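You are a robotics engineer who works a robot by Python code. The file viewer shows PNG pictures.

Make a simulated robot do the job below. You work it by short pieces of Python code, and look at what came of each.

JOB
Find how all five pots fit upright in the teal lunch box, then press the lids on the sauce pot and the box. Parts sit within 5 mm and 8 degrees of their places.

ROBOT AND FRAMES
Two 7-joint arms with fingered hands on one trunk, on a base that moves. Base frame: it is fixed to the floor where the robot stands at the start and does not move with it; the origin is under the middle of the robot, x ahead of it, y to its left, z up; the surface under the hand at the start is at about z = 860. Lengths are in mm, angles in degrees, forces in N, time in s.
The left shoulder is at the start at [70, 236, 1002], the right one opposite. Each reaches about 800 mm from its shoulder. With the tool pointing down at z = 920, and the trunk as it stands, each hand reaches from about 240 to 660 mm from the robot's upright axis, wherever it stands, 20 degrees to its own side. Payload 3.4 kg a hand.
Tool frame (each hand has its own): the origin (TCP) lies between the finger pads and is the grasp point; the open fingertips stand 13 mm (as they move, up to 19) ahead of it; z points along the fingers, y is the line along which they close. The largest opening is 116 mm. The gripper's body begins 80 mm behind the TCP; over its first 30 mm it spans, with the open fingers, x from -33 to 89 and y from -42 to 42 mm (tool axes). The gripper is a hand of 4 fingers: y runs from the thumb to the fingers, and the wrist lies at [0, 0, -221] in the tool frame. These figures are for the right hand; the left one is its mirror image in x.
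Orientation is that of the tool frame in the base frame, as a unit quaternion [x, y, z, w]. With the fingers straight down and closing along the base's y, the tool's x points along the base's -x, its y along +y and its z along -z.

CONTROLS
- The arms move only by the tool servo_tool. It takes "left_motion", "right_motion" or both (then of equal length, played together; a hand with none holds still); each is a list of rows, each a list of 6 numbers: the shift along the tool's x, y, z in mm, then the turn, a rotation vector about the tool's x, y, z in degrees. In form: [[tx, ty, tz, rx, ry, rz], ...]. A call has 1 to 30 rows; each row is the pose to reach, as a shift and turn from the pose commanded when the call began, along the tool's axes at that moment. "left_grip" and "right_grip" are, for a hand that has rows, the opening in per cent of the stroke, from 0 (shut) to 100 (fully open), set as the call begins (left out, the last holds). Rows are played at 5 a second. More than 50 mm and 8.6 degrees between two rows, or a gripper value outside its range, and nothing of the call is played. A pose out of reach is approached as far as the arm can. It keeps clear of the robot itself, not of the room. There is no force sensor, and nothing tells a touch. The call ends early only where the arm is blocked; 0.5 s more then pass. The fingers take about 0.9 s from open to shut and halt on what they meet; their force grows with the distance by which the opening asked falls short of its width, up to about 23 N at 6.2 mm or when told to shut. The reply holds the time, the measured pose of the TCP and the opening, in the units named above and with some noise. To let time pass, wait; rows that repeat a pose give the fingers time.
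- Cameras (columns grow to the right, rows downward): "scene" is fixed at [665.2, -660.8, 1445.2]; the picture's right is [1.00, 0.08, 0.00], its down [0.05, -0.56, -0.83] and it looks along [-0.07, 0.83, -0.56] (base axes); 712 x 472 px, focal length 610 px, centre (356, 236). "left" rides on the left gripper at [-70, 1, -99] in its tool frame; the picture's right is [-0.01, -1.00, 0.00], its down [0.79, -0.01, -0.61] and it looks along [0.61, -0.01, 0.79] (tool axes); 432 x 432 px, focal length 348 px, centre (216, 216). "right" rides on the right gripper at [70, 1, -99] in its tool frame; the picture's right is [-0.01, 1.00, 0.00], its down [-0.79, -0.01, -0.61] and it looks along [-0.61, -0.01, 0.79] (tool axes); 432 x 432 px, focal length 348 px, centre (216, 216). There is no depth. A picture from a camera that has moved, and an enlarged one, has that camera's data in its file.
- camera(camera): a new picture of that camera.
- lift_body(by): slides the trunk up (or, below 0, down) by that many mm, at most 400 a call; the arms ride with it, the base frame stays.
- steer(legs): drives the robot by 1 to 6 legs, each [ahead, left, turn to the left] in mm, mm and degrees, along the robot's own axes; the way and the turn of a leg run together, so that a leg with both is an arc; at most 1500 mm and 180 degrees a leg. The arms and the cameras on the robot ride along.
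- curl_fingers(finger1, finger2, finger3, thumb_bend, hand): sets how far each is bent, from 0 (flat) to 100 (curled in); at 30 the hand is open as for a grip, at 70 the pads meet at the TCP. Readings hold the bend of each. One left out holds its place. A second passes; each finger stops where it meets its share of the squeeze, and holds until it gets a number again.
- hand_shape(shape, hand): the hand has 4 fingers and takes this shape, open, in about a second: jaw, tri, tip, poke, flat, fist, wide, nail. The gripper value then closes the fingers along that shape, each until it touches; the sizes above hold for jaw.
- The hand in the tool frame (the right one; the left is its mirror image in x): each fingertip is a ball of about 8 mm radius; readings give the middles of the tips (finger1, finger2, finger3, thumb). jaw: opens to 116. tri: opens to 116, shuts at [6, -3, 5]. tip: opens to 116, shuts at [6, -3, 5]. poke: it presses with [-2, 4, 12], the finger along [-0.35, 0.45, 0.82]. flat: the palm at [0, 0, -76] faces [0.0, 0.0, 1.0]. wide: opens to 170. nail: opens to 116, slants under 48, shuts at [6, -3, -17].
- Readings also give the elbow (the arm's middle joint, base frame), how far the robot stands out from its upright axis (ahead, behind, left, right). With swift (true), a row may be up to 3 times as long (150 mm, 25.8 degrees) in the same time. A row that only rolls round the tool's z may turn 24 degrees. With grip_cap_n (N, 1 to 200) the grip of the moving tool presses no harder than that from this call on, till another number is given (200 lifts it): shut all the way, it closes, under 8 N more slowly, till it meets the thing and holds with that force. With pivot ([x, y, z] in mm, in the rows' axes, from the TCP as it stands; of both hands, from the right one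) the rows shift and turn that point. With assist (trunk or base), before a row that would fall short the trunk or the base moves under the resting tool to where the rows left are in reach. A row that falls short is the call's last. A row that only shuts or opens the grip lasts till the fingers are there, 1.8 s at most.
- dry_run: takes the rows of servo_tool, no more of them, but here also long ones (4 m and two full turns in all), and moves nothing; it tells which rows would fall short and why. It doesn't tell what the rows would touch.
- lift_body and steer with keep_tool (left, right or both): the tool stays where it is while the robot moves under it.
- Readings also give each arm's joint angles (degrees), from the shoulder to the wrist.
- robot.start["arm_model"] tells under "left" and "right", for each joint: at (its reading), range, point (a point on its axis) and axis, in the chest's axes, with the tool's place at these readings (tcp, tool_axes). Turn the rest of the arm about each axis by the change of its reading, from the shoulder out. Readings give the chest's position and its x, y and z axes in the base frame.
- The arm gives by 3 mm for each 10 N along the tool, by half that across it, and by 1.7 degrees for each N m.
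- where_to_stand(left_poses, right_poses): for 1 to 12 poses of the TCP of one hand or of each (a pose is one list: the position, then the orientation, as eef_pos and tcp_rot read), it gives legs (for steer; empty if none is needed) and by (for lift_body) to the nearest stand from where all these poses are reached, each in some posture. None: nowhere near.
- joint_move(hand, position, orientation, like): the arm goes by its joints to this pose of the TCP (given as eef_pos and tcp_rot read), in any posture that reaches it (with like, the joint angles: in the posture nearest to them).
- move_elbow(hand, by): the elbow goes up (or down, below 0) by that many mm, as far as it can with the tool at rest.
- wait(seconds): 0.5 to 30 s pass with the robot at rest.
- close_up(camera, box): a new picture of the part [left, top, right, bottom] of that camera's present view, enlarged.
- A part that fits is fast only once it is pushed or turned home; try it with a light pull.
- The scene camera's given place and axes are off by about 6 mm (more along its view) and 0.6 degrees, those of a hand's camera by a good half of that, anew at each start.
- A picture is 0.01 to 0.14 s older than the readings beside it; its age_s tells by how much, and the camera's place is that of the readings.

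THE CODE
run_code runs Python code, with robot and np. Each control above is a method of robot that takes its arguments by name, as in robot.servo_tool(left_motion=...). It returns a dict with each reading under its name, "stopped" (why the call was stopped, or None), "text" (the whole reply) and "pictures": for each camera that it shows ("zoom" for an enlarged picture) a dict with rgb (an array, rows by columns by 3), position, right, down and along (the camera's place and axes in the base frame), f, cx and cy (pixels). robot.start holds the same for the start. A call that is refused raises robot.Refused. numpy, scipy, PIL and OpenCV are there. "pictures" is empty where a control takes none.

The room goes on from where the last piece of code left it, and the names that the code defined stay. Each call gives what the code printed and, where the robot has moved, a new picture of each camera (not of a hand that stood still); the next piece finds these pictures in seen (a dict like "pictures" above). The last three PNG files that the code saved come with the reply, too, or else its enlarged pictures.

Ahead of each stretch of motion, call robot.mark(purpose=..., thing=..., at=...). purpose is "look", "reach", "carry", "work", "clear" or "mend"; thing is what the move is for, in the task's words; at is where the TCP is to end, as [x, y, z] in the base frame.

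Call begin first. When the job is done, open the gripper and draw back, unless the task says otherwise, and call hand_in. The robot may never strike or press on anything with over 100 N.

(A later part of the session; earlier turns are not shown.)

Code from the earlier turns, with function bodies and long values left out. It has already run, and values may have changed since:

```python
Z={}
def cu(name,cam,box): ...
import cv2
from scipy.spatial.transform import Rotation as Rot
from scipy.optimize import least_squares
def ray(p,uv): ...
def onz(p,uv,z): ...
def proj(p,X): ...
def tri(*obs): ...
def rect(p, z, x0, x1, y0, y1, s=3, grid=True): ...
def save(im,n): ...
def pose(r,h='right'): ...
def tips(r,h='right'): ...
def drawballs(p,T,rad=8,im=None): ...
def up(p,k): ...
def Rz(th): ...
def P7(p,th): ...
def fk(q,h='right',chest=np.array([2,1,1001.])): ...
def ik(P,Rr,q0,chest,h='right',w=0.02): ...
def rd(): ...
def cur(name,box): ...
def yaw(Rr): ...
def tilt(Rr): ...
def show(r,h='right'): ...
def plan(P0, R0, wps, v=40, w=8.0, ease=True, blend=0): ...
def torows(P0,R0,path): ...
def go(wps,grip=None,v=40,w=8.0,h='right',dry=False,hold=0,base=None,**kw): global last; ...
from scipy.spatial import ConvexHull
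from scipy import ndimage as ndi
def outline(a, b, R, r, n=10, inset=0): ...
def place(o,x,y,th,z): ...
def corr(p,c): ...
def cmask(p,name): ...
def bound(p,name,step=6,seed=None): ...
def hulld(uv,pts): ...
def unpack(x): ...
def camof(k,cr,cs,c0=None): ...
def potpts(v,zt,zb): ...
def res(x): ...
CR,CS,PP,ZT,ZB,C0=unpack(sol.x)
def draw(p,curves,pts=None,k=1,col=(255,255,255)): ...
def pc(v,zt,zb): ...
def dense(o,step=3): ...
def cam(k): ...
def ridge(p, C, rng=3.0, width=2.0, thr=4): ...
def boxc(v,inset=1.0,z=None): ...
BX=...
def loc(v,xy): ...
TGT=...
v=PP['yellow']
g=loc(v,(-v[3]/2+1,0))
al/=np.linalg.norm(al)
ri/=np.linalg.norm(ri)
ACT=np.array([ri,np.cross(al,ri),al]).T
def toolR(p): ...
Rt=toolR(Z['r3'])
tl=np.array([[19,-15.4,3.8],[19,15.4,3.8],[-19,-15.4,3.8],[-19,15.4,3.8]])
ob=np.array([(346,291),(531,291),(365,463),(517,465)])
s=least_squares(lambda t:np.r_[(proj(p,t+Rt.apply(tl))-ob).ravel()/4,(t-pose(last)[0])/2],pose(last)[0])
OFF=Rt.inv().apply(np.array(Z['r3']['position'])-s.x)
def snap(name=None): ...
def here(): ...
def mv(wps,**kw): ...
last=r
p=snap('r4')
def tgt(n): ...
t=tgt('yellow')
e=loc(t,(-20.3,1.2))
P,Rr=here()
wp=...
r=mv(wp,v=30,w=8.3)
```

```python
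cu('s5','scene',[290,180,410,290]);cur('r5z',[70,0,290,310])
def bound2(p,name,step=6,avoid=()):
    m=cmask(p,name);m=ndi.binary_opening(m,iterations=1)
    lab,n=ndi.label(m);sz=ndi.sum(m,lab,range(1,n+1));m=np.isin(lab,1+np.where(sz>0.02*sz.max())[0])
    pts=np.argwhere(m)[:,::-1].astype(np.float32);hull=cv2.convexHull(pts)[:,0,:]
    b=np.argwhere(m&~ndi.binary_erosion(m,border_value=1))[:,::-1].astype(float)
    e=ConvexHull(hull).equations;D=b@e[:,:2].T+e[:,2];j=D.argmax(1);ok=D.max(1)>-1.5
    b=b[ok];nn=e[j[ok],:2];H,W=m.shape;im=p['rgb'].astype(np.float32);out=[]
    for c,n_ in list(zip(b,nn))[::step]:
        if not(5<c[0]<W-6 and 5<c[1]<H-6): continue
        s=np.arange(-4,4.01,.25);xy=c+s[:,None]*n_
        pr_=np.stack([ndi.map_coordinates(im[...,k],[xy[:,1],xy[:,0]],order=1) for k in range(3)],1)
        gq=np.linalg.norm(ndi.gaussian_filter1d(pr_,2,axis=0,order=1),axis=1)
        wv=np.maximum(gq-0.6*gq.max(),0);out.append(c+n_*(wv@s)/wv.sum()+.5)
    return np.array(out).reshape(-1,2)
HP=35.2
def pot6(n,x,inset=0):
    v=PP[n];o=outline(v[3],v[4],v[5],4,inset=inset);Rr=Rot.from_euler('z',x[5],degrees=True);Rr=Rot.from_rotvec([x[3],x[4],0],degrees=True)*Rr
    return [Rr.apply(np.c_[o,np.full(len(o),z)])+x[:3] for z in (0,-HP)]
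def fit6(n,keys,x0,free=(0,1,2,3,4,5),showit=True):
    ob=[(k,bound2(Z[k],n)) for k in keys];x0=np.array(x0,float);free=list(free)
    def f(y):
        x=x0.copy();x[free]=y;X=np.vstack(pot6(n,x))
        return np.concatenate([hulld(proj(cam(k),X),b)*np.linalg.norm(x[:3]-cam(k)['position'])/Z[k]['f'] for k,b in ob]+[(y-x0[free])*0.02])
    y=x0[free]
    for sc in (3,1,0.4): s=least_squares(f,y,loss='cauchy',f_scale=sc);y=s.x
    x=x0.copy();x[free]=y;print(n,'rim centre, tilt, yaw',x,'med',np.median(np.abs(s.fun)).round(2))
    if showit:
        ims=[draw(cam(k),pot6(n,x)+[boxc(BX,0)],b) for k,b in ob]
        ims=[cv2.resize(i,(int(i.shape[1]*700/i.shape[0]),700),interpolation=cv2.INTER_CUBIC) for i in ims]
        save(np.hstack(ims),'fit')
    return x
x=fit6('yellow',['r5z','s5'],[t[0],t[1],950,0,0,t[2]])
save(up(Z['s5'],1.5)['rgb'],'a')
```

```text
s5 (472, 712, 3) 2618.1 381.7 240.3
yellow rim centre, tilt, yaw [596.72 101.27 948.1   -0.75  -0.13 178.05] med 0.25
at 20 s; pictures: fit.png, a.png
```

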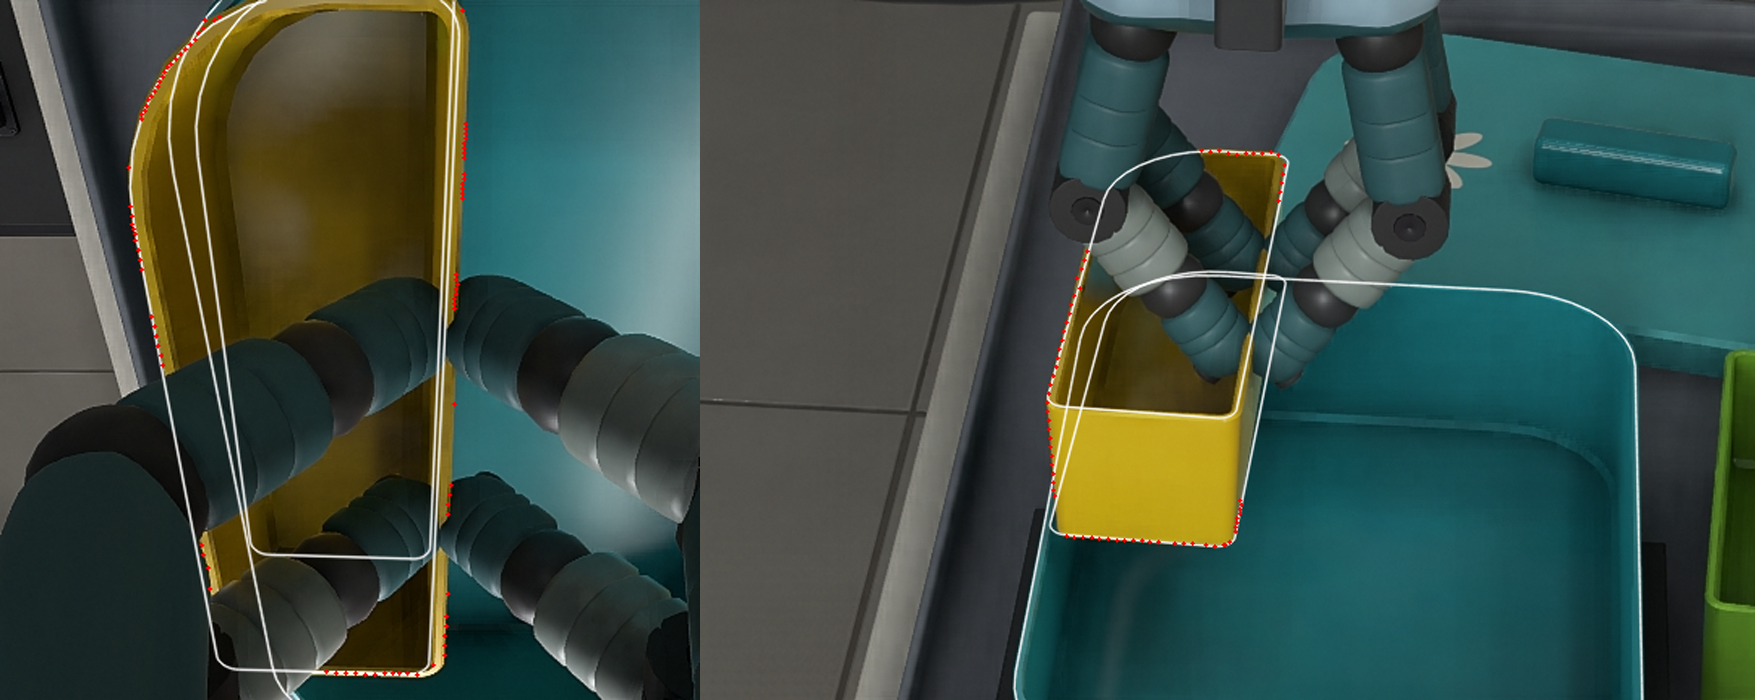

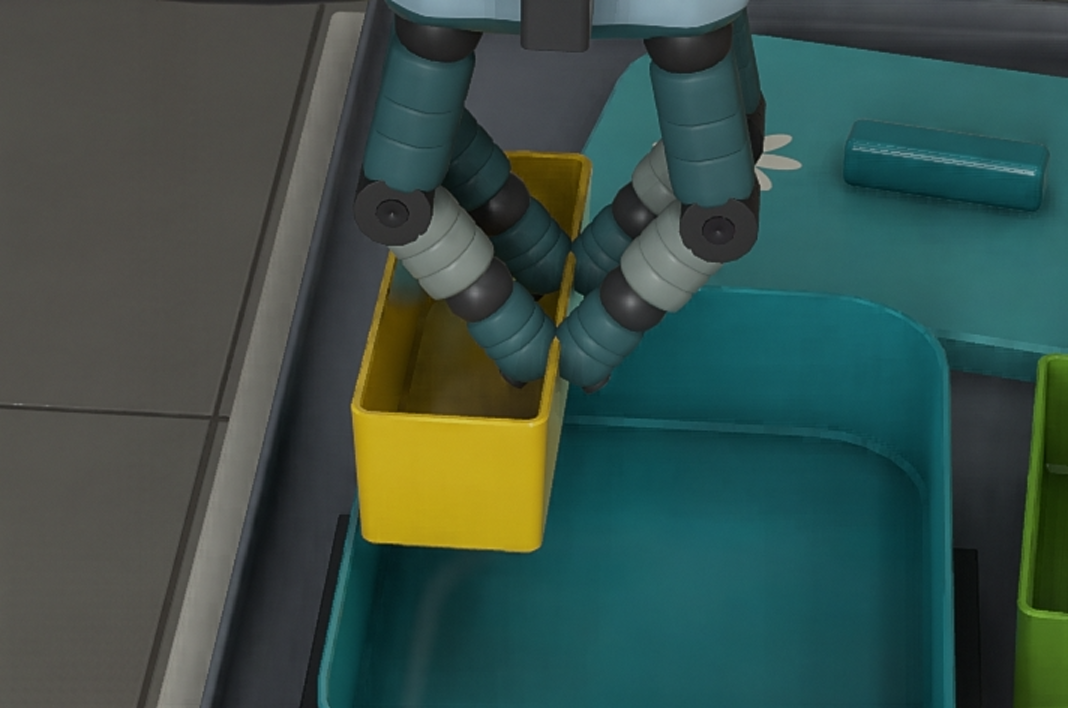

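```python
def handfor(x,t,P,Rr):
    # hand pose that brings the held thing from x (centre, yaw x[5]) to t=(x,y,yaw)
    d=(t[2]-x[5]+180)%360-180;Rd=Rot.from_euler('z',d,degrees=True)
    c=np.r_[x[:2],0];return np.r_[t[:2],0]+Rd.apply(P-c),Rd*Rr
P,Rr=here();Pn,Rn=handfor(x,t+np.array([0.3,-0.3,0]),P,Rr);print(P,Pn,yaw(Rn))
path=[(Pn+[0,0,dz],Rn) for dz in (0,-3,-14,-28,-39,-45)]
def play(path,base=None,h='right',**kw):
    global last
    P0,R0=here() if base is None else base
    r=robot.servo_tool(**{h+'_motion':torows(P0,R0,path)},**kw);last=r;show(r,h)
    if h=='right':
        P,Rr=here();print('   by camera',P,'yaw %.2f'%yaw(Rr),tilt(Rr))
    return r
r=play(path)
cu('s6','scene',[290,200,410,310]);cur('r6z',[70,0,290,310])
x=fit6('yellow',['r6z','s6'],[t[0],t[1],903.5,0,0,t[2]])
```

```text
[618.05  98.44 949.92] [618.46  96.1  949.92] 272.9494793194502
stop None t 21.7 P [616.5  94.9 906.2] yaw 272.9 tilt [-0.16 -0.  ] gap 0.2 q [97.6, 17.2, -109.6, 111.9, -89.5, 71.2, -89.4]
   tips [[18.8, 7.1, 4.6], [-18.8, 5.8, 4.5], [-18.8, -6.4, 4.1], [19.0, -5.8, 4.0]] [71.0, 71.0, 71.0, 71.0]
   by camera [617.27  96.38 905.35] yaw 272.82 [-0.26  0.02]
s6 (472, 712, 3) 2618.1 381.7 154.5
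yellow rim centre, tilt, yaw [597.62  98.93 904.8   -0.55   2.15 181.19] med 0.23
at 22 s; pictures: scene, right, fit.png
```

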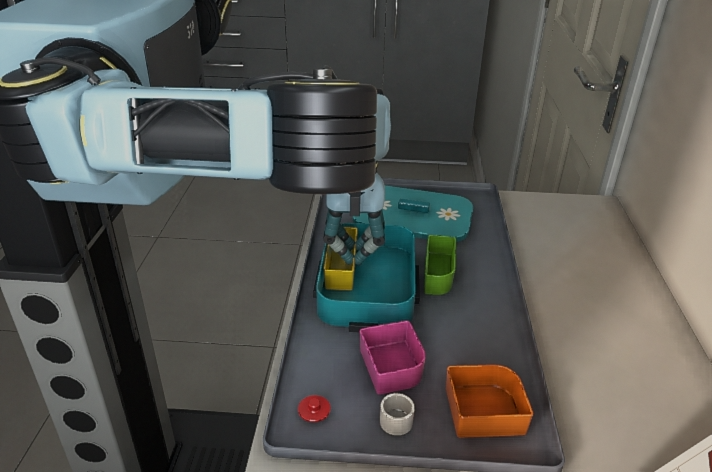

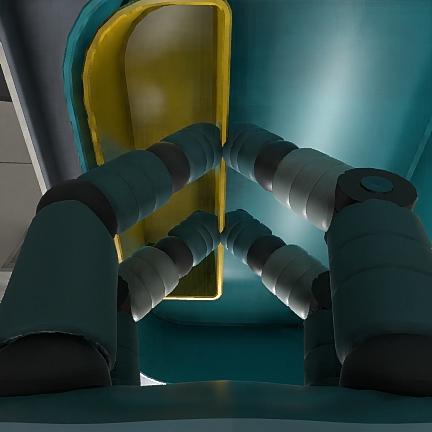

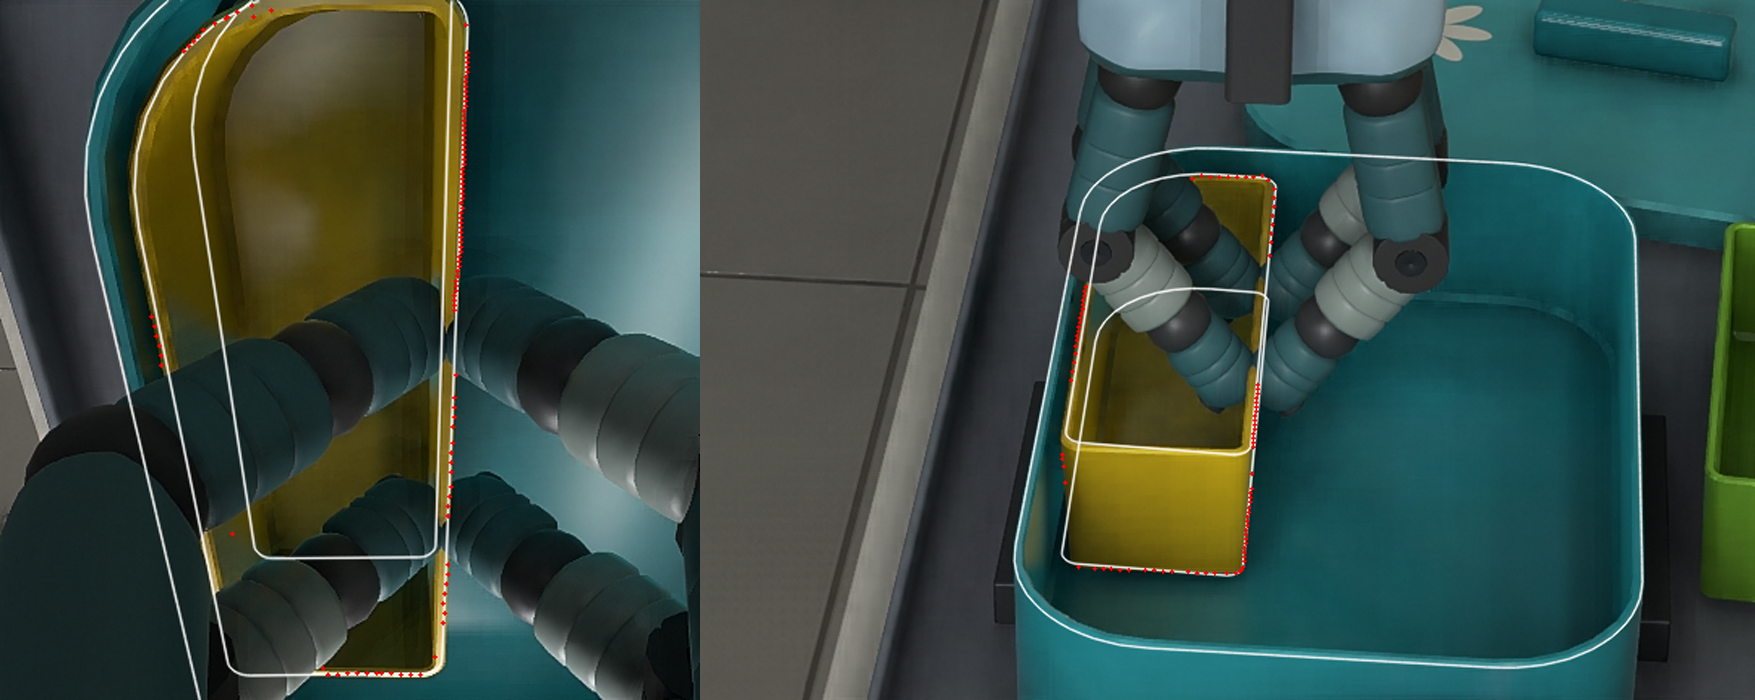

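```python
P,Rr=here()
robot.mark(purpose='clear',thing='yellow pot',at=[float(P[0])+12,float(P[1]),965])
r=play([(P+[0,0,-0.5],Rr),(P+[0,0,-0.5],Rr),(P+[0,0,6],Rr),(P+[0,0,22],Rr),(P+[5,0,45],Rr),(P+[12,0,60],Rr)],right_grip=11)
cu('s7','scene',[290,200,410,310]);snap('r7')
x=fit6('yellow',['r7','s7'],[t[0],t[1],903.5,0,0,t[2]],free=(0,1,2,5))
robot.mark(purpose='reach',thing='green pot',at=[753,150,893])
r=robot.hand_shape(shape='tip',hand='right');last=r;print(r['text'])
cu('s8','scene',[290,130,430,260])
```

```text
stop None t 24.1 P [626.8  93.9 966.5] yaw 272.8 tilt [-0.33  0.15] gap 13.2 q [102.5, 19.5, -103.3, 111.9, -82.1, 77.2, -92.7]
   tips [[18.4, 14.6, 5.8], [-19.4, 14.6, 5.2], [-18.7, -14.6, 4.4], [19.3, -14.0, 4.0]] [66.0, 66.0, 65.0, 65.0]
   by camera [628.31  94.18 965.2 ] yaw 272.82 [-0.13  0.08]
s7 (472, 712, 3) 2618.1 381.7 154.5
yellow rim centre, tilt, yaw [596.38  97.95 904.73   0.     0.   181.28] med 0.29
t: 25.0
left_eef_pos: [648.2, 251.5, 1375.4]
left_tcp_rot: [-0.001, 1.0, -0.001, 0.0]
left_finger_gap: 115.8
left_shape: jaw
left_bend: [30.0, 30.0, 30.0, 30.0]
left_fingertips: [[-19.0, 65.4, 5.1], [18.4, 65.7, 5.2], [18.9, -66.1, 5.2], [-19.1, -66.1, 4.3]]
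left_joint angles: [161.4, 21.3, -123.6, 68.2, -30.4, 115.4, -49.5]
left_elbow: [433.1, 412.7, 1444.9]
right_eef_pos: [626.7, 93.9, 966.3]
right_tcp_rot: [0.689, 0.725, -0.001, -0.001]
right_finger_gap: 116.0
right_shape: tip
right_bend: [31.0, 31.0, 31.0, 28.0]
right_fingertips: [[18.9, 63.7, 5.3], [-19.3, 65.3, 6.2], [-19.9, -63.9, 4.9], [18.5, -65.1, 5.0]]
right_joint angles: [102.5, 19.5, -103.4, 111.9, -82.1, 77.3, -92.7]
right_elbow: [594.3, -204.0, 1250.9]
trunk travel left (down, up): [-708.0, 232.0]
robot x, y, heading: [262.2, 98.6, -0.2]
stands out: [478.0, 263.0, 392.0, 359.0]
chest position: [268.7, 98.7, 1200.0]
chest axes: [[1.0, -0.0017, -0.0024], [0.0017, 1.0, -0.0004], [0.0024, 0.0004, 1.0]]
s8 (472, 712, 3) 2215.3 341.5 384.9
at 25 s; pictures: scene, right, fit.png
```

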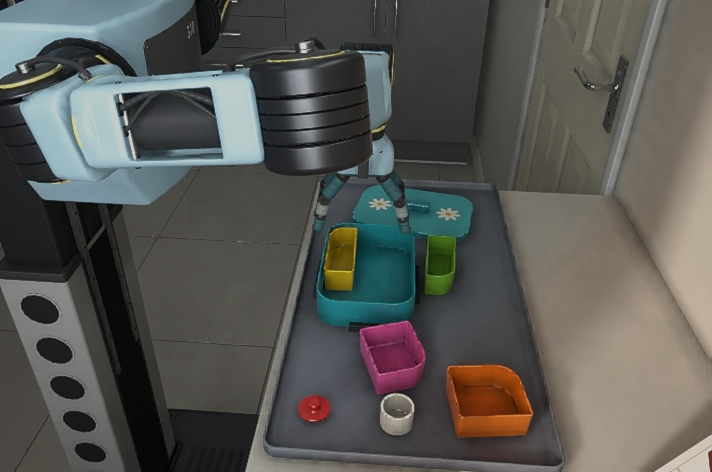

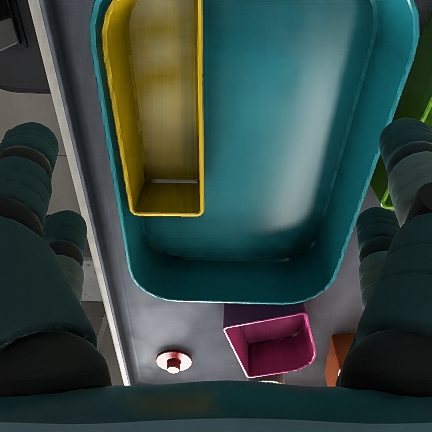

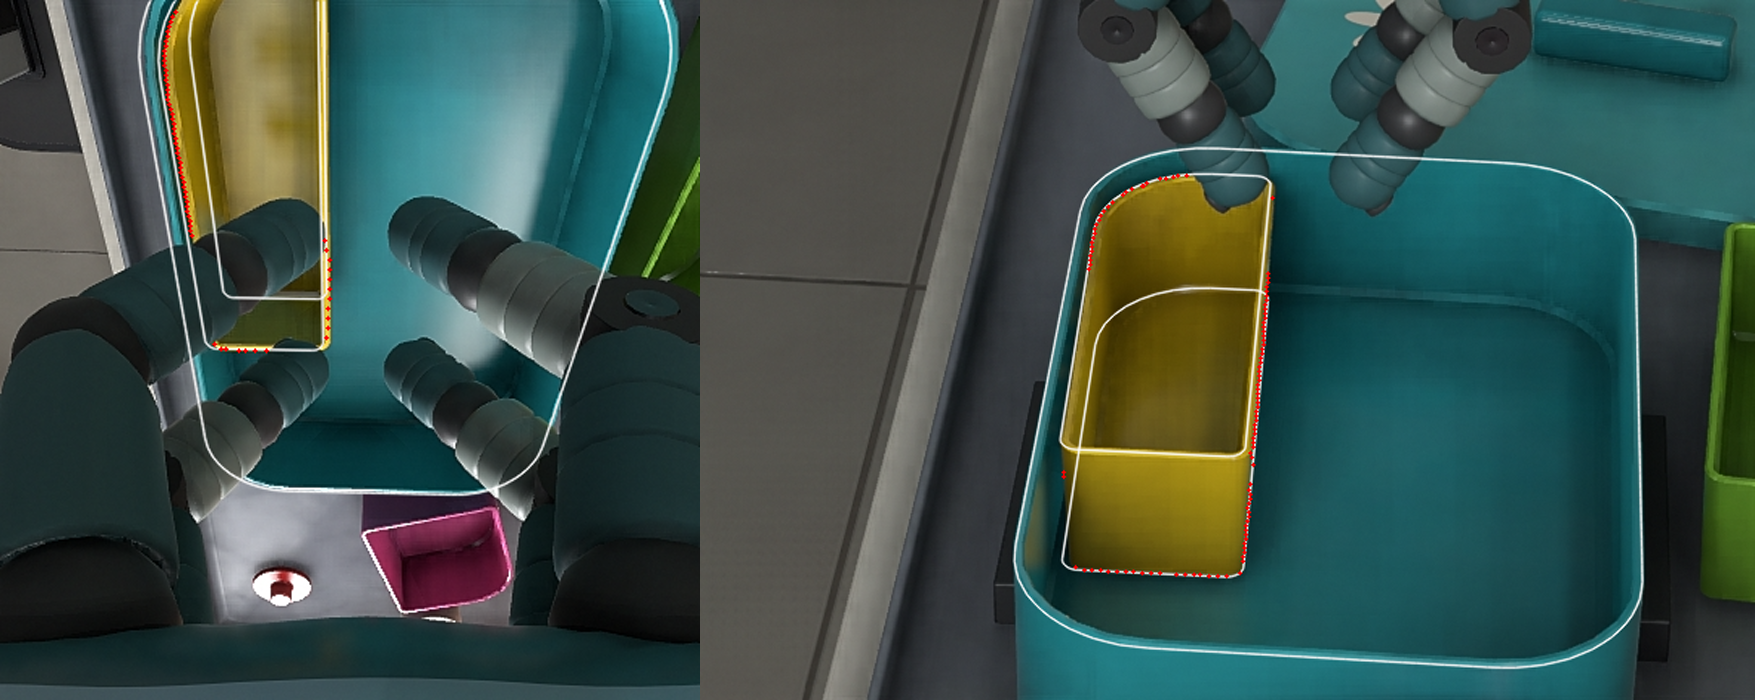

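```python
DONE={'yellow':x.copy()}
Z['r8']=seen['right']
v=PP['green'];g=loc(v,(0,v[4]/2-1));print(g)
r=mv([((690,125,975),222),((g[0]-10,g[1],955),180+v[2])],grip=13,v=30,w=8.3)
cu('s9','scene',[380,130,510,260])
```

```text
[753.4  150.56]
stop None t 28.2 P [744.3 151.7 956.1] yaw 176.0 tilt [-0.58 -0.21] gap 14.0 q [99.5, 0.9, -106.7, 72.4, -75.4, 77.6, -17.8]
   tips [[19.2, 15.1, 5.1], [-19.0, 14.8, 4.6], [-19.2, -14.7, 4.5], [19.1, -15.2, 4.6]] [65.0, 65.0, 65.0, 65.0]
   by camera [744.86 151.14 954.46] yaw 176.14 [-0.39 -0.16]
s9 (472, 712, 3) 2215.3 32.9 384.9
at 28 s; pictures: scene, right, 081_zoom.png
```

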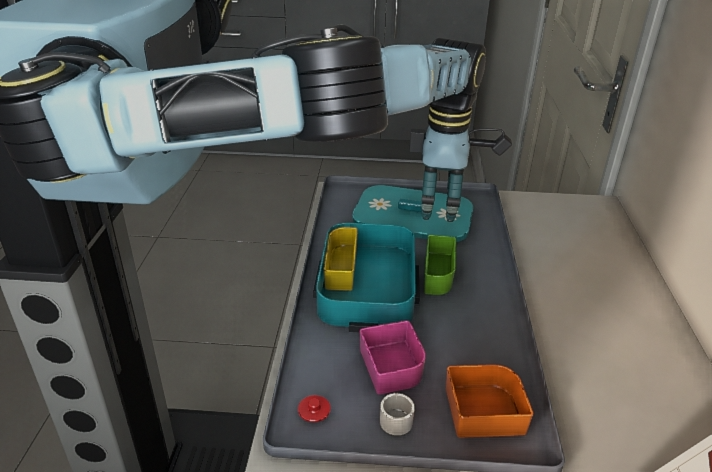

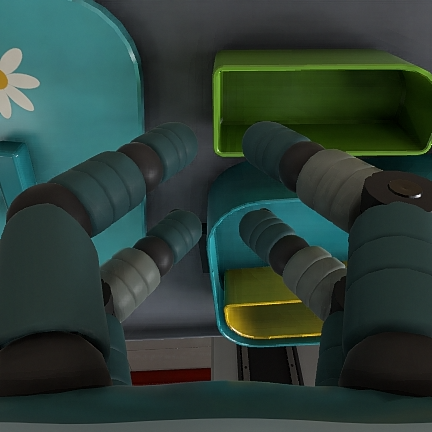

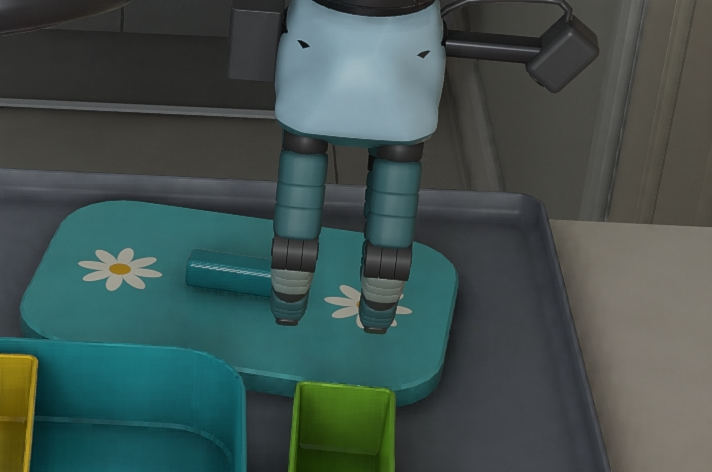

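```python
Z['r9']=seen['right']
x=fit6('green',['r9','s_gy'],[*PP['green'][:2],ZT,0,0,PP['green'][2]],free=(0,1,2,5))
x=fit6('green',['r9'],[*PP['green'][:2],ZT,0,0,PP['green'][2]],free=(0,1,5))
d1,e1=tri((cam('s_lid'),(513,208)),(cam('r2_l'),(217/2,468/2)));d2,e2=tri((cam('s_lid'),(190,161)),(cam('r2_l'),(699/2,512/2)))
print(d1,e1,d2,e2,(d1+d2)/2,np.degrees(np.arctan2(*(d1-d2)[1::-1])))
print(tri((cam('s_lid'),(513,208)),(cam('r2_l'),(217/2,468/2)),(cam('r9'),(0,80))))
save(rect(cam('s_lid'),(d1[2]+d2[2])/2,590,830,150,370,s=4),'a')
```

```text
green rim centre, tilt, yaw [749.86  99.78 900.79   0.     0.    -3.83] med 0.24
green rim centre, tilt, yaw [749.66  99.87 901.53   0.     0.    -3.88] med 0.1
[771.11 260.75 876.77] [0.2, 0.2] [649.25 284.   875.67] [0.3, 0.3] [710.18 272.37 876.22] -10.803201228531703
(array([771.32, 259.86, 877.09]), [0.5, 0.4, 0.8])
at 28 s; pictures: fit.png, a.png
```

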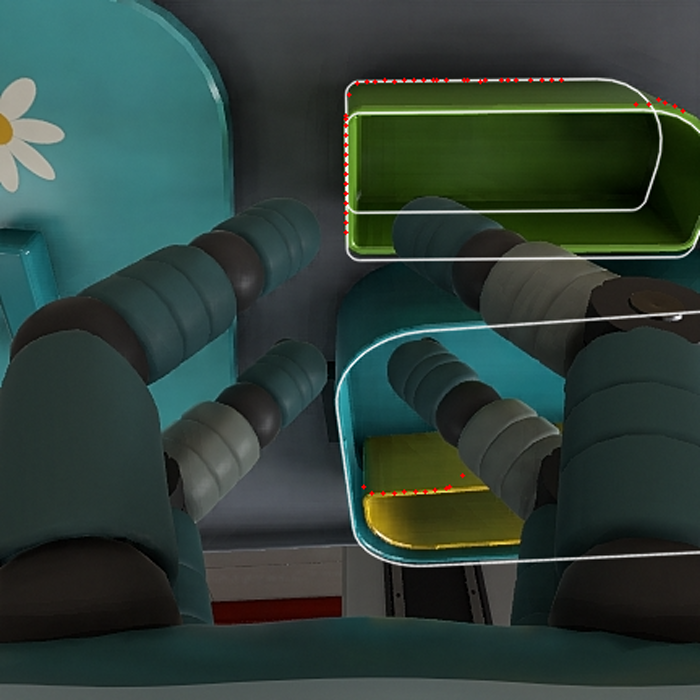

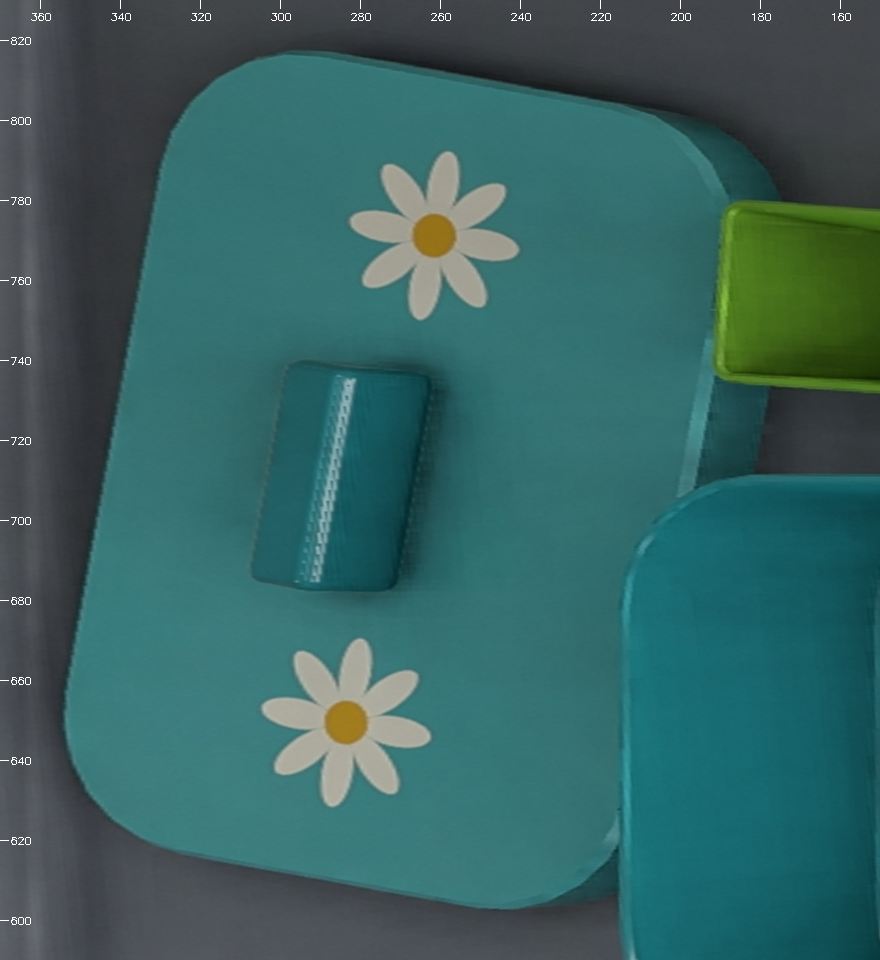

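```python
PP['green'][:3]=[749.8,99.4,-3.9];v=PP['green']
a=loc(v,(3.3,v[4]/2-1));th=180+v[2];Rg=Rz(th)
c=np.r_[a,0]+Rg.apply([19,0,0]);print(a,c)
r=mv([((c[0],c[1],930),th),((c[0],c[1],891.5),th)],v=18)
P,Rr=here();act=P+Rr.apply([-19,0,4.5]);print('active',act,a)
if np.linalg.norm(act[:2]-a)<3:
    r=robot.servo_tool(right_motion=[[0,0,0,0,0,0]],right_grip=0);last=r;show(r)
    snap('r10');cu('s10','scene',[380,200,500,310])
    x=fit6('green',['s10'],[*v[:2],ZT,0,0,v[2]],free=(0,1,5))
```

```text
[756.64 151.15] [775.59 149.86   0.  ]
stop None t 30.1 P [775.6 150.9 893.9] yaw 176.1 tilt [0.35 0.22] gap 14.0 q [91.2, -3.6, -110.1, 59.7, -78.7, 72.9, -24.7]
   tips [[19.2, 15.1, 5.1], [-19.0, 14.8, 4.6], [-19.2, -14.7, 4.5], [19.1, -15.2, 4.6]] [65.0, 65.0, 65.0, 65.0]
   by camera [776.07 149.59 892.32] yaw 176.19 [0.24 0.2 ]
active [757.13 150.87 887.74] [756.64 151.15]
stop None t 31.3 P [775.8 150.8 893.8] yaw 176.1 tilt [0.35 0.22] gap 0.1 q [91.2, -3.6, -110.1, 59.7, -78.7, 72.9, -24.7]
   tips [[18.8, 5.7, 4.2], [-18.3, 7.4, 4.1], [-18.5, -6.0, 3.6], [18.9, -4.5, 3.0]] [71.0, 71.0, 71.0, 72.0]
s10 (472, 712, 3) 2618.1 -4.4 154.5
green rim centre, tilt, yaw [750.51  98.99 901.53   0.     0.    -3.28] med 0.14
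at 31 s; pictures: scene, right, fit.png
```

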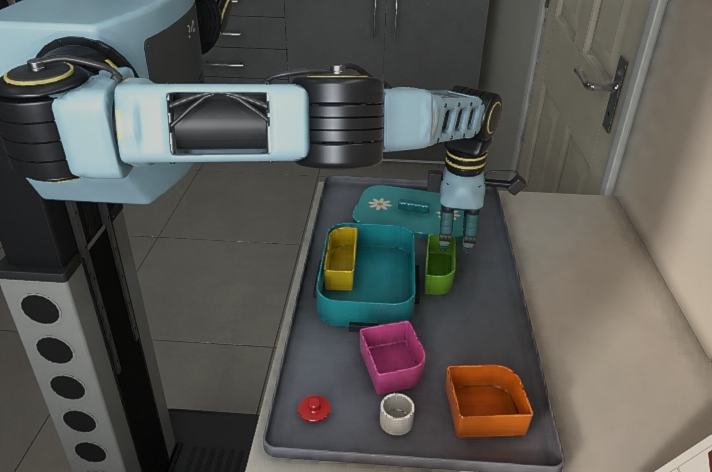

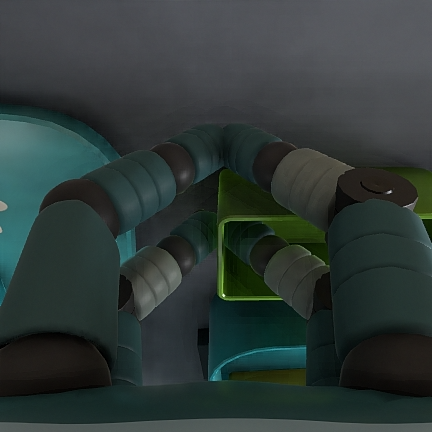

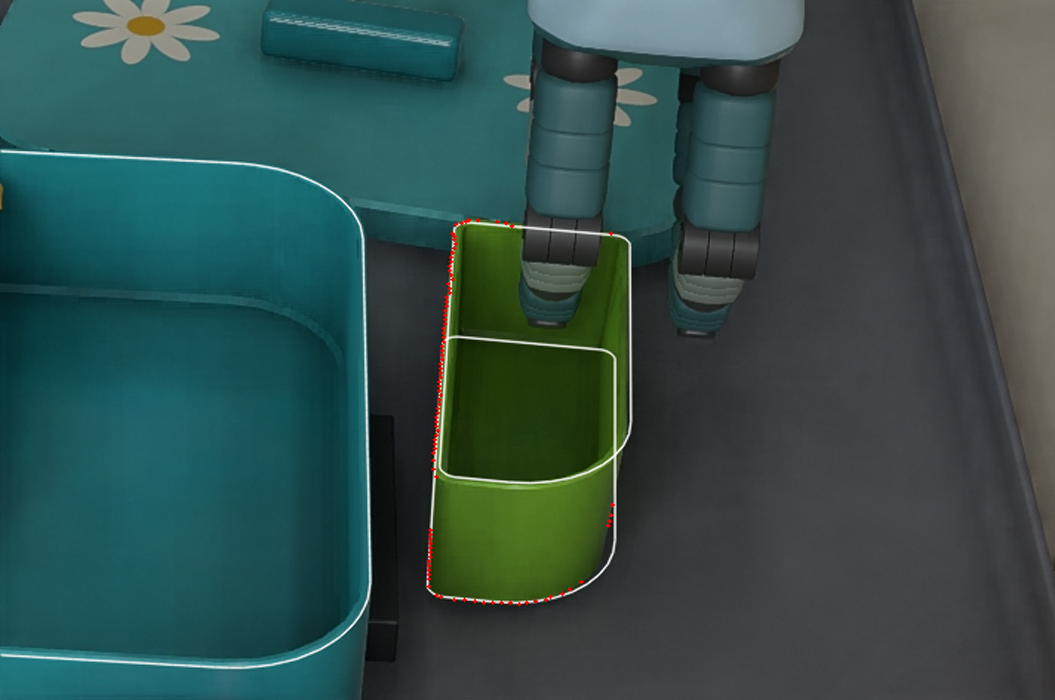

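```python
t=tgt('green');P,Rr=here();P0g=P.copy()
robot.mark(purpose='carry',thing='green pot',at=[704,76,896])
r=play([(P+[0,0,dz],Rr) for dz in (4,12,22,30)])
cur('r11z',[180,130,432,382]);cu('s11','scene',[380,190,500,300])
x=fit6('green',['r11z','s11'],[*v[:2],ZT+30,0,0,v[2]])
save(up(Z['s11'],1.5)['rgb'],'a')
```

```text
stop None t 32.6 P [776.2 151.5 923.4] yaw 176.2 tilt [0.36 0.33] gap 0.1 q [94.2, -2.9, -108.2, 61.2, -77.5, 75.6, -24.3]
   tips [[18.8, 5.7, 4.2], [-18.3, 7.4, 4.1], [-18.5, -6.0, 3.6], [18.9, -4.5, 3.0]] [71.0, 71.0, 71.0, 72.0]
   by camera [777.05 152.03 921.63] yaw 176.18 [0.4  0.21]
s11 (472, 712, 3) 2618.1 -4.4 197.4
green rim centre, tilt, yaw [750.11  99.95 930.92   1.93  -2.47  -3.9 ] med 0.21
at 33 s; pictures: scene, right, fit.png, a.png
```

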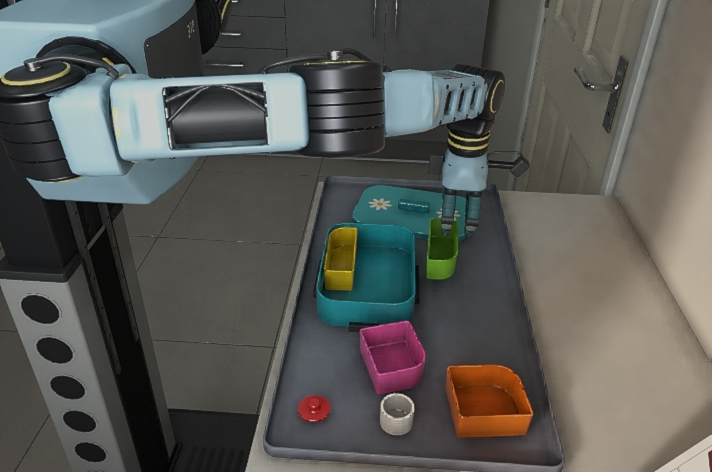

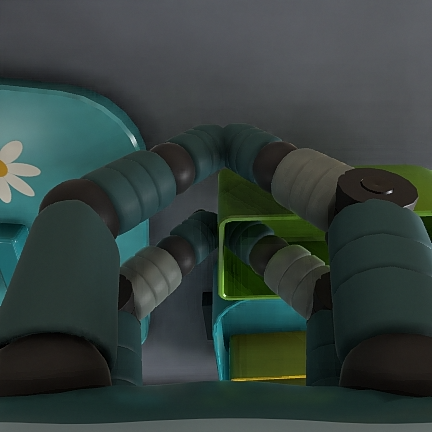

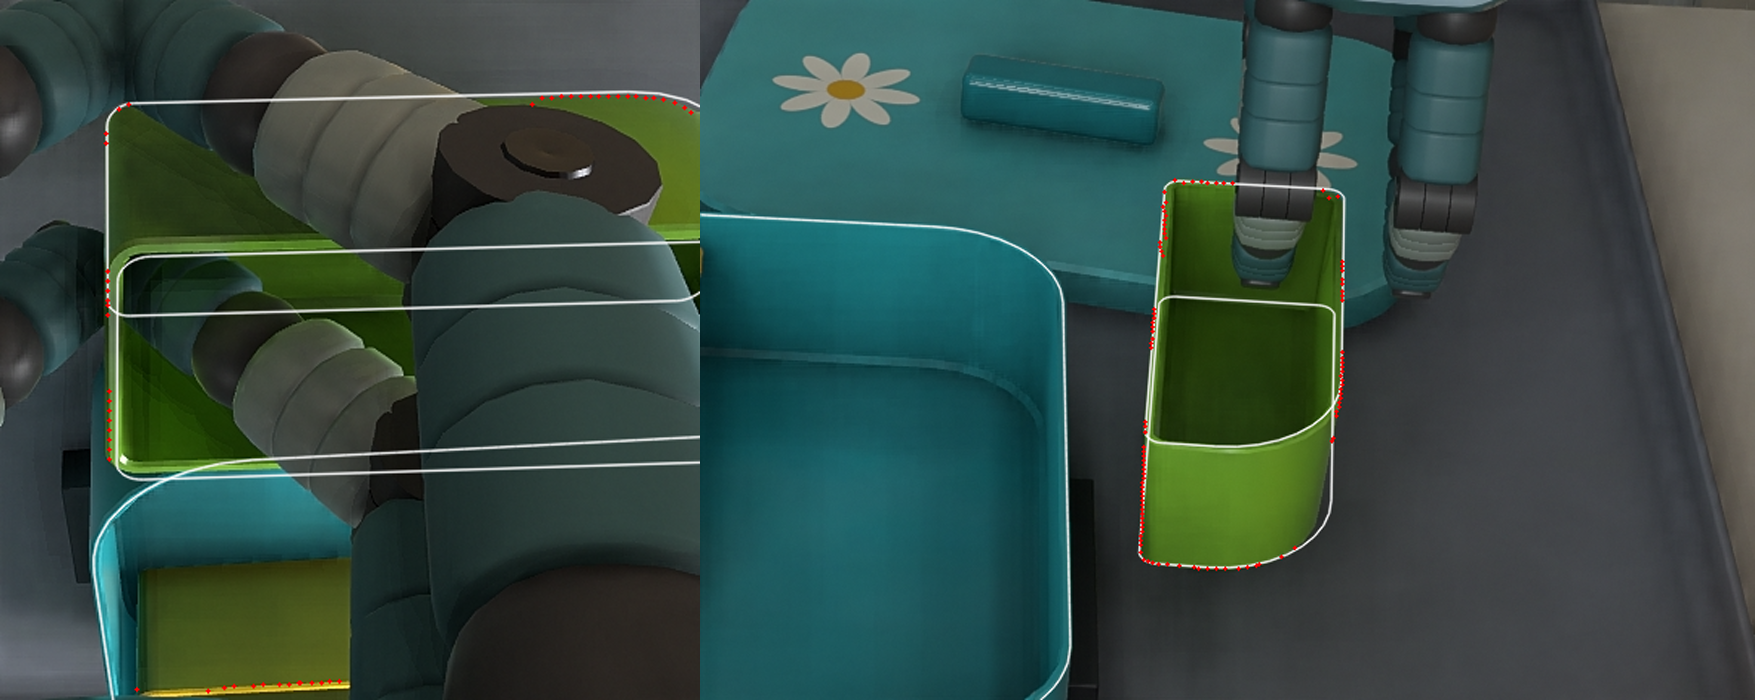

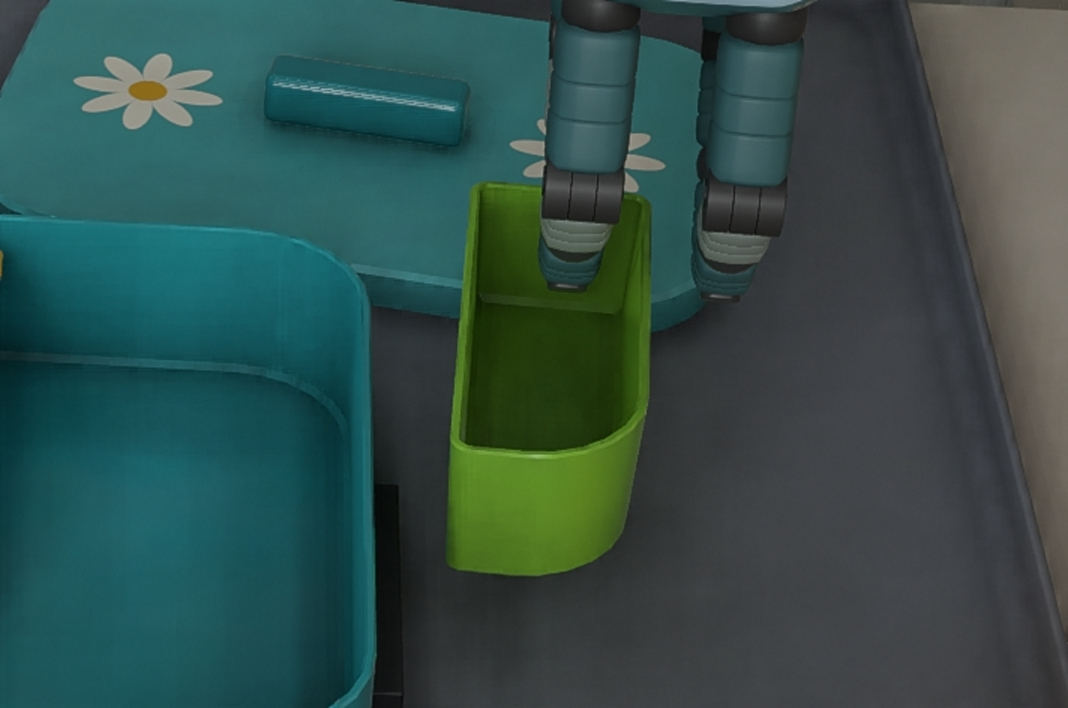

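```python
P,Rr=here();xg=np.array([750.5+P[0]-776.07,99.3+P[1]-149.6,0,0,0,-3.5])
Pn,Rn=handfor(xg,t,P,Rr);print(Pn,yaw(Rn))
r=mv([((P[0]-3,P[1]-4,947),Rr),((Pn[0]+8,Pn[1]+8,950),Rn),((Pn[0],Pn[1],943),Rn)],v=25)
snap('r12');cur('r12z',[180,130,432,382]);cu('s12','scene',[340,200,460,310])
P,Rr=here()
x=fit6('green',['r12z','s12'],[*t[:2],P[2]+9,0,0,t[2]])
save(np.hstack([up(Z[k],1.5)['rgb'] for k in ('r10','r12')]),'a')
save(up(Z['s12'],1.5)['rgb'],'b');print(t)
```

```text
[704.87  75.28 921.63] 180.14929269154317
stop None t 34.5 P [702.7  73.  942.2] yaw 180.1 tilt [0.34 0.57] gap 0.1 q [102.4, 19.3, -110.5, 98.5, -80.6, 71.7, -14.6]
   tips [[18.8, 5.7, 4.2], [-18.3, 7.4, 4.1], [-18.5, -6.0, 3.6], [18.9, -4.5, 3.0]] [71.0, 71.0, 71.0, 72.0]
   by camera [704.93  72.58 942.09] yaw 180.21 [0.26 0.67]
s12 (472, 712, 3) 2618.1 167.2 154.5
green rim centre, tilt, yaw [681.01  19.79 950.66   2.86  -2.37   0.19] med 0.12
[682.84  23.33   0.47]
at 35 s; pictures: scene, right, fit.png, a.png, b.png
```

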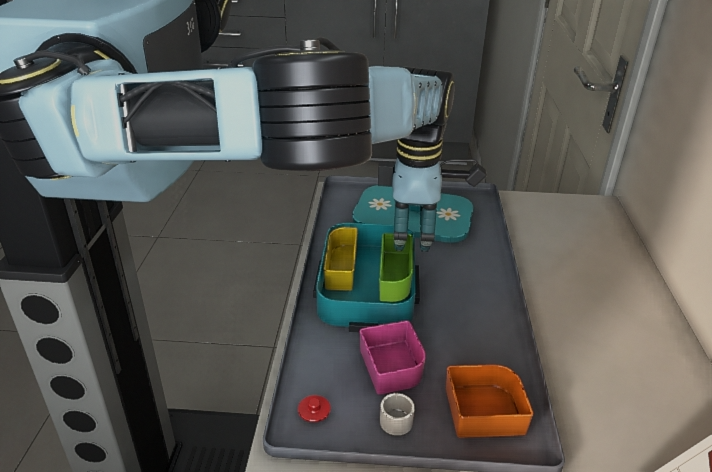

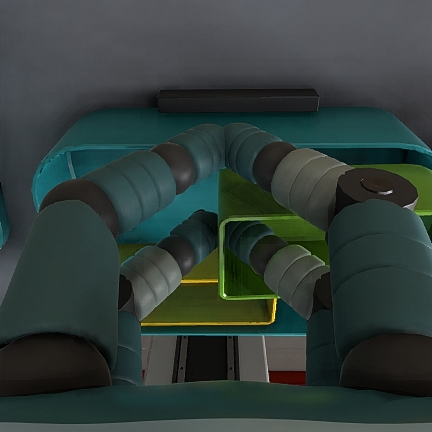

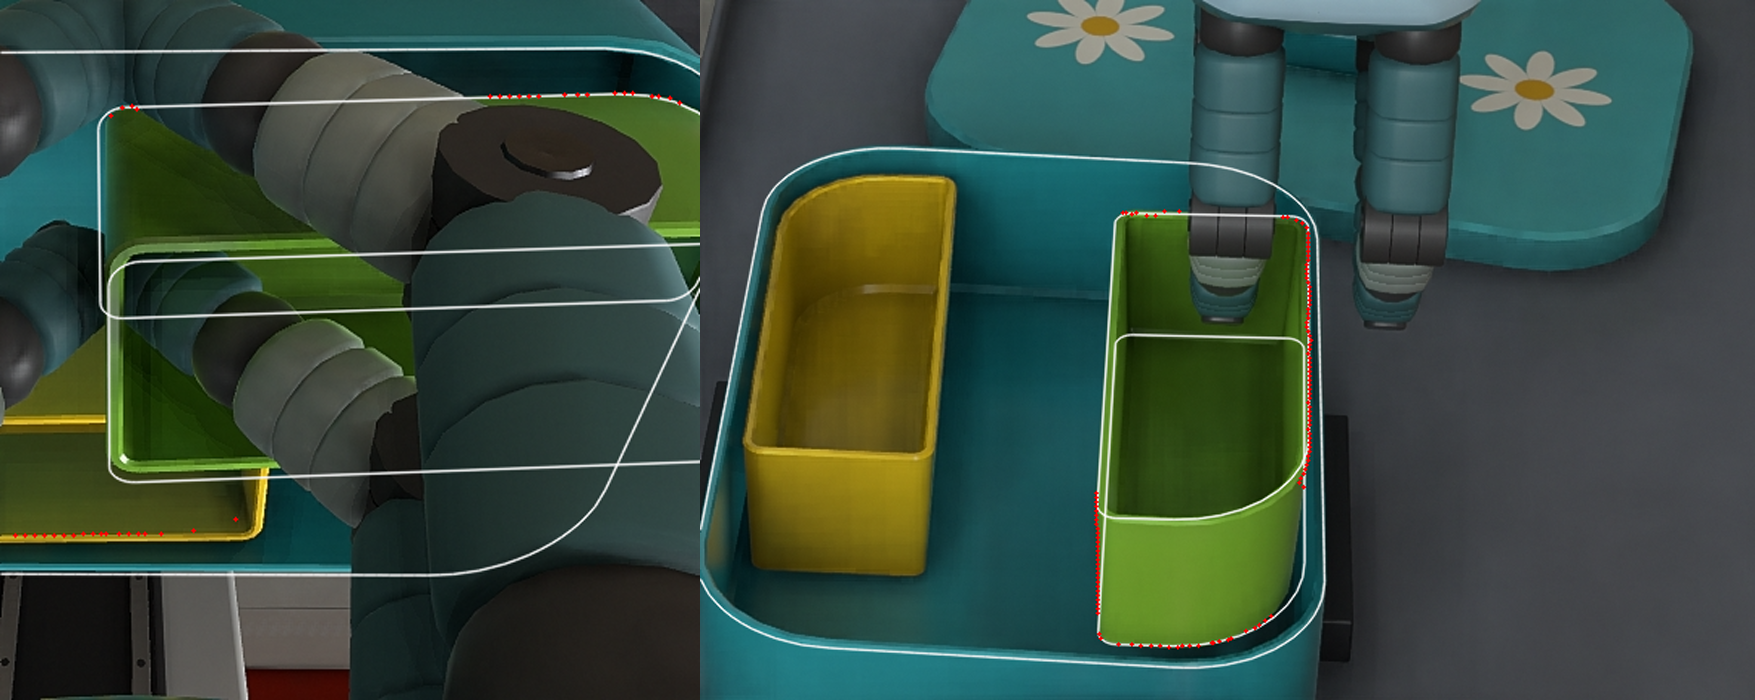

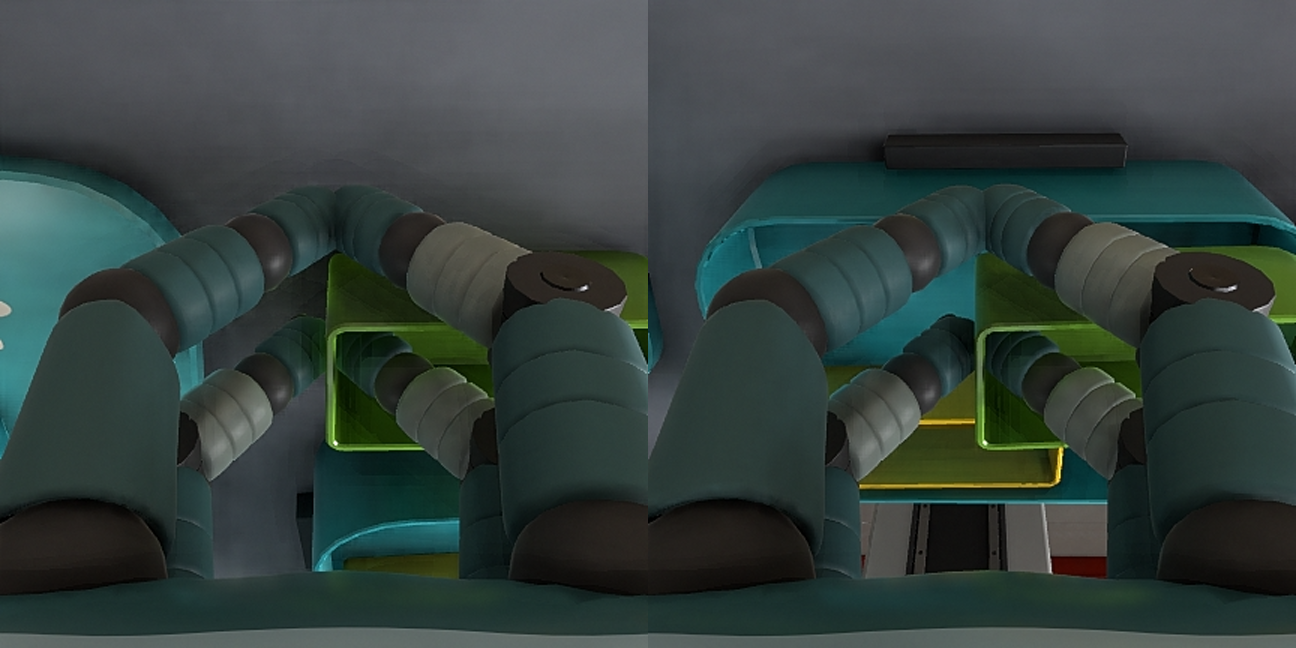

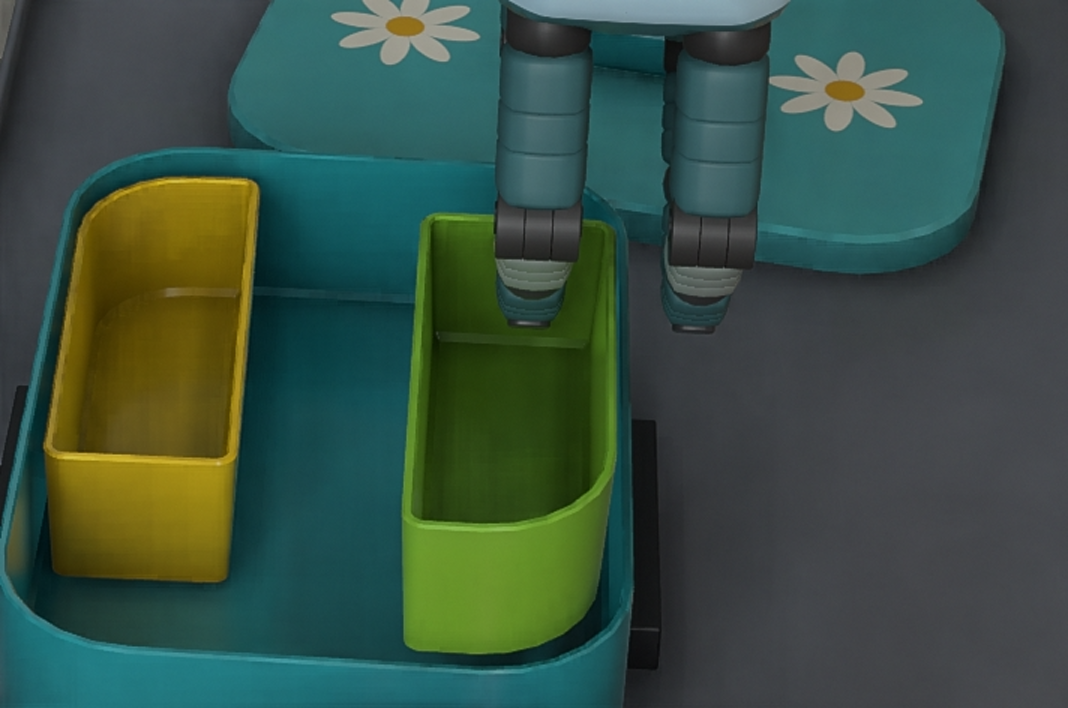

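```python
P,Rr=here()
c=np.array([681.3,20.2,950.7]);Rd=Rot.from_euler('xz',[-2.2,0.3],degrees=True)
Pn=np.array([682.7,23.3,950.7])+Rd.apply(P-c);Rn=Rd*Rr;print(Pn-P)
r=play([(Pn+[0,0,dz],Rn) for dz in (0,-3,-12,-24,-35,-42,-45.5)])
snap('r13');cu('s13','scene',[340,225,460,335])
x=fit6('green',['s13'],[*t[:2],904.7,0,0,t[2]],free=(0,1,5))
save(up(Z['s13'],1.5)['rgb'],'b')
```

```text
[ 1.13  2.85 -2.  ]
stop None t 36.3 P [703.4  80.2 896.5] yaw 180.2 tilt [ 0.35 -1.83] gap 0.1 q [97.8, 14.8, -113.7, 93.9, -84.3, 69.6, -13.6]
   tips [[18.8, 5.7, 4.2], [-18.3, 7.4, 4.1], [-18.5, -6.0, 3.6], [18.9, -4.5, 3.0]] [71.0, 71.0, 71.0, 72.0]
   by camera [706.32  78.27 896.53] yaw 180.07 [ 0.26 -1.73]
s13 (472, 712, 3) 2618.1 167.2 47.2
green rim centre, tilt, yaw [682.56  68.79 904.7    0.     0.    -0.06] med 0.11
at 36 s; pictures: scene, right, fit.png, b.png
```

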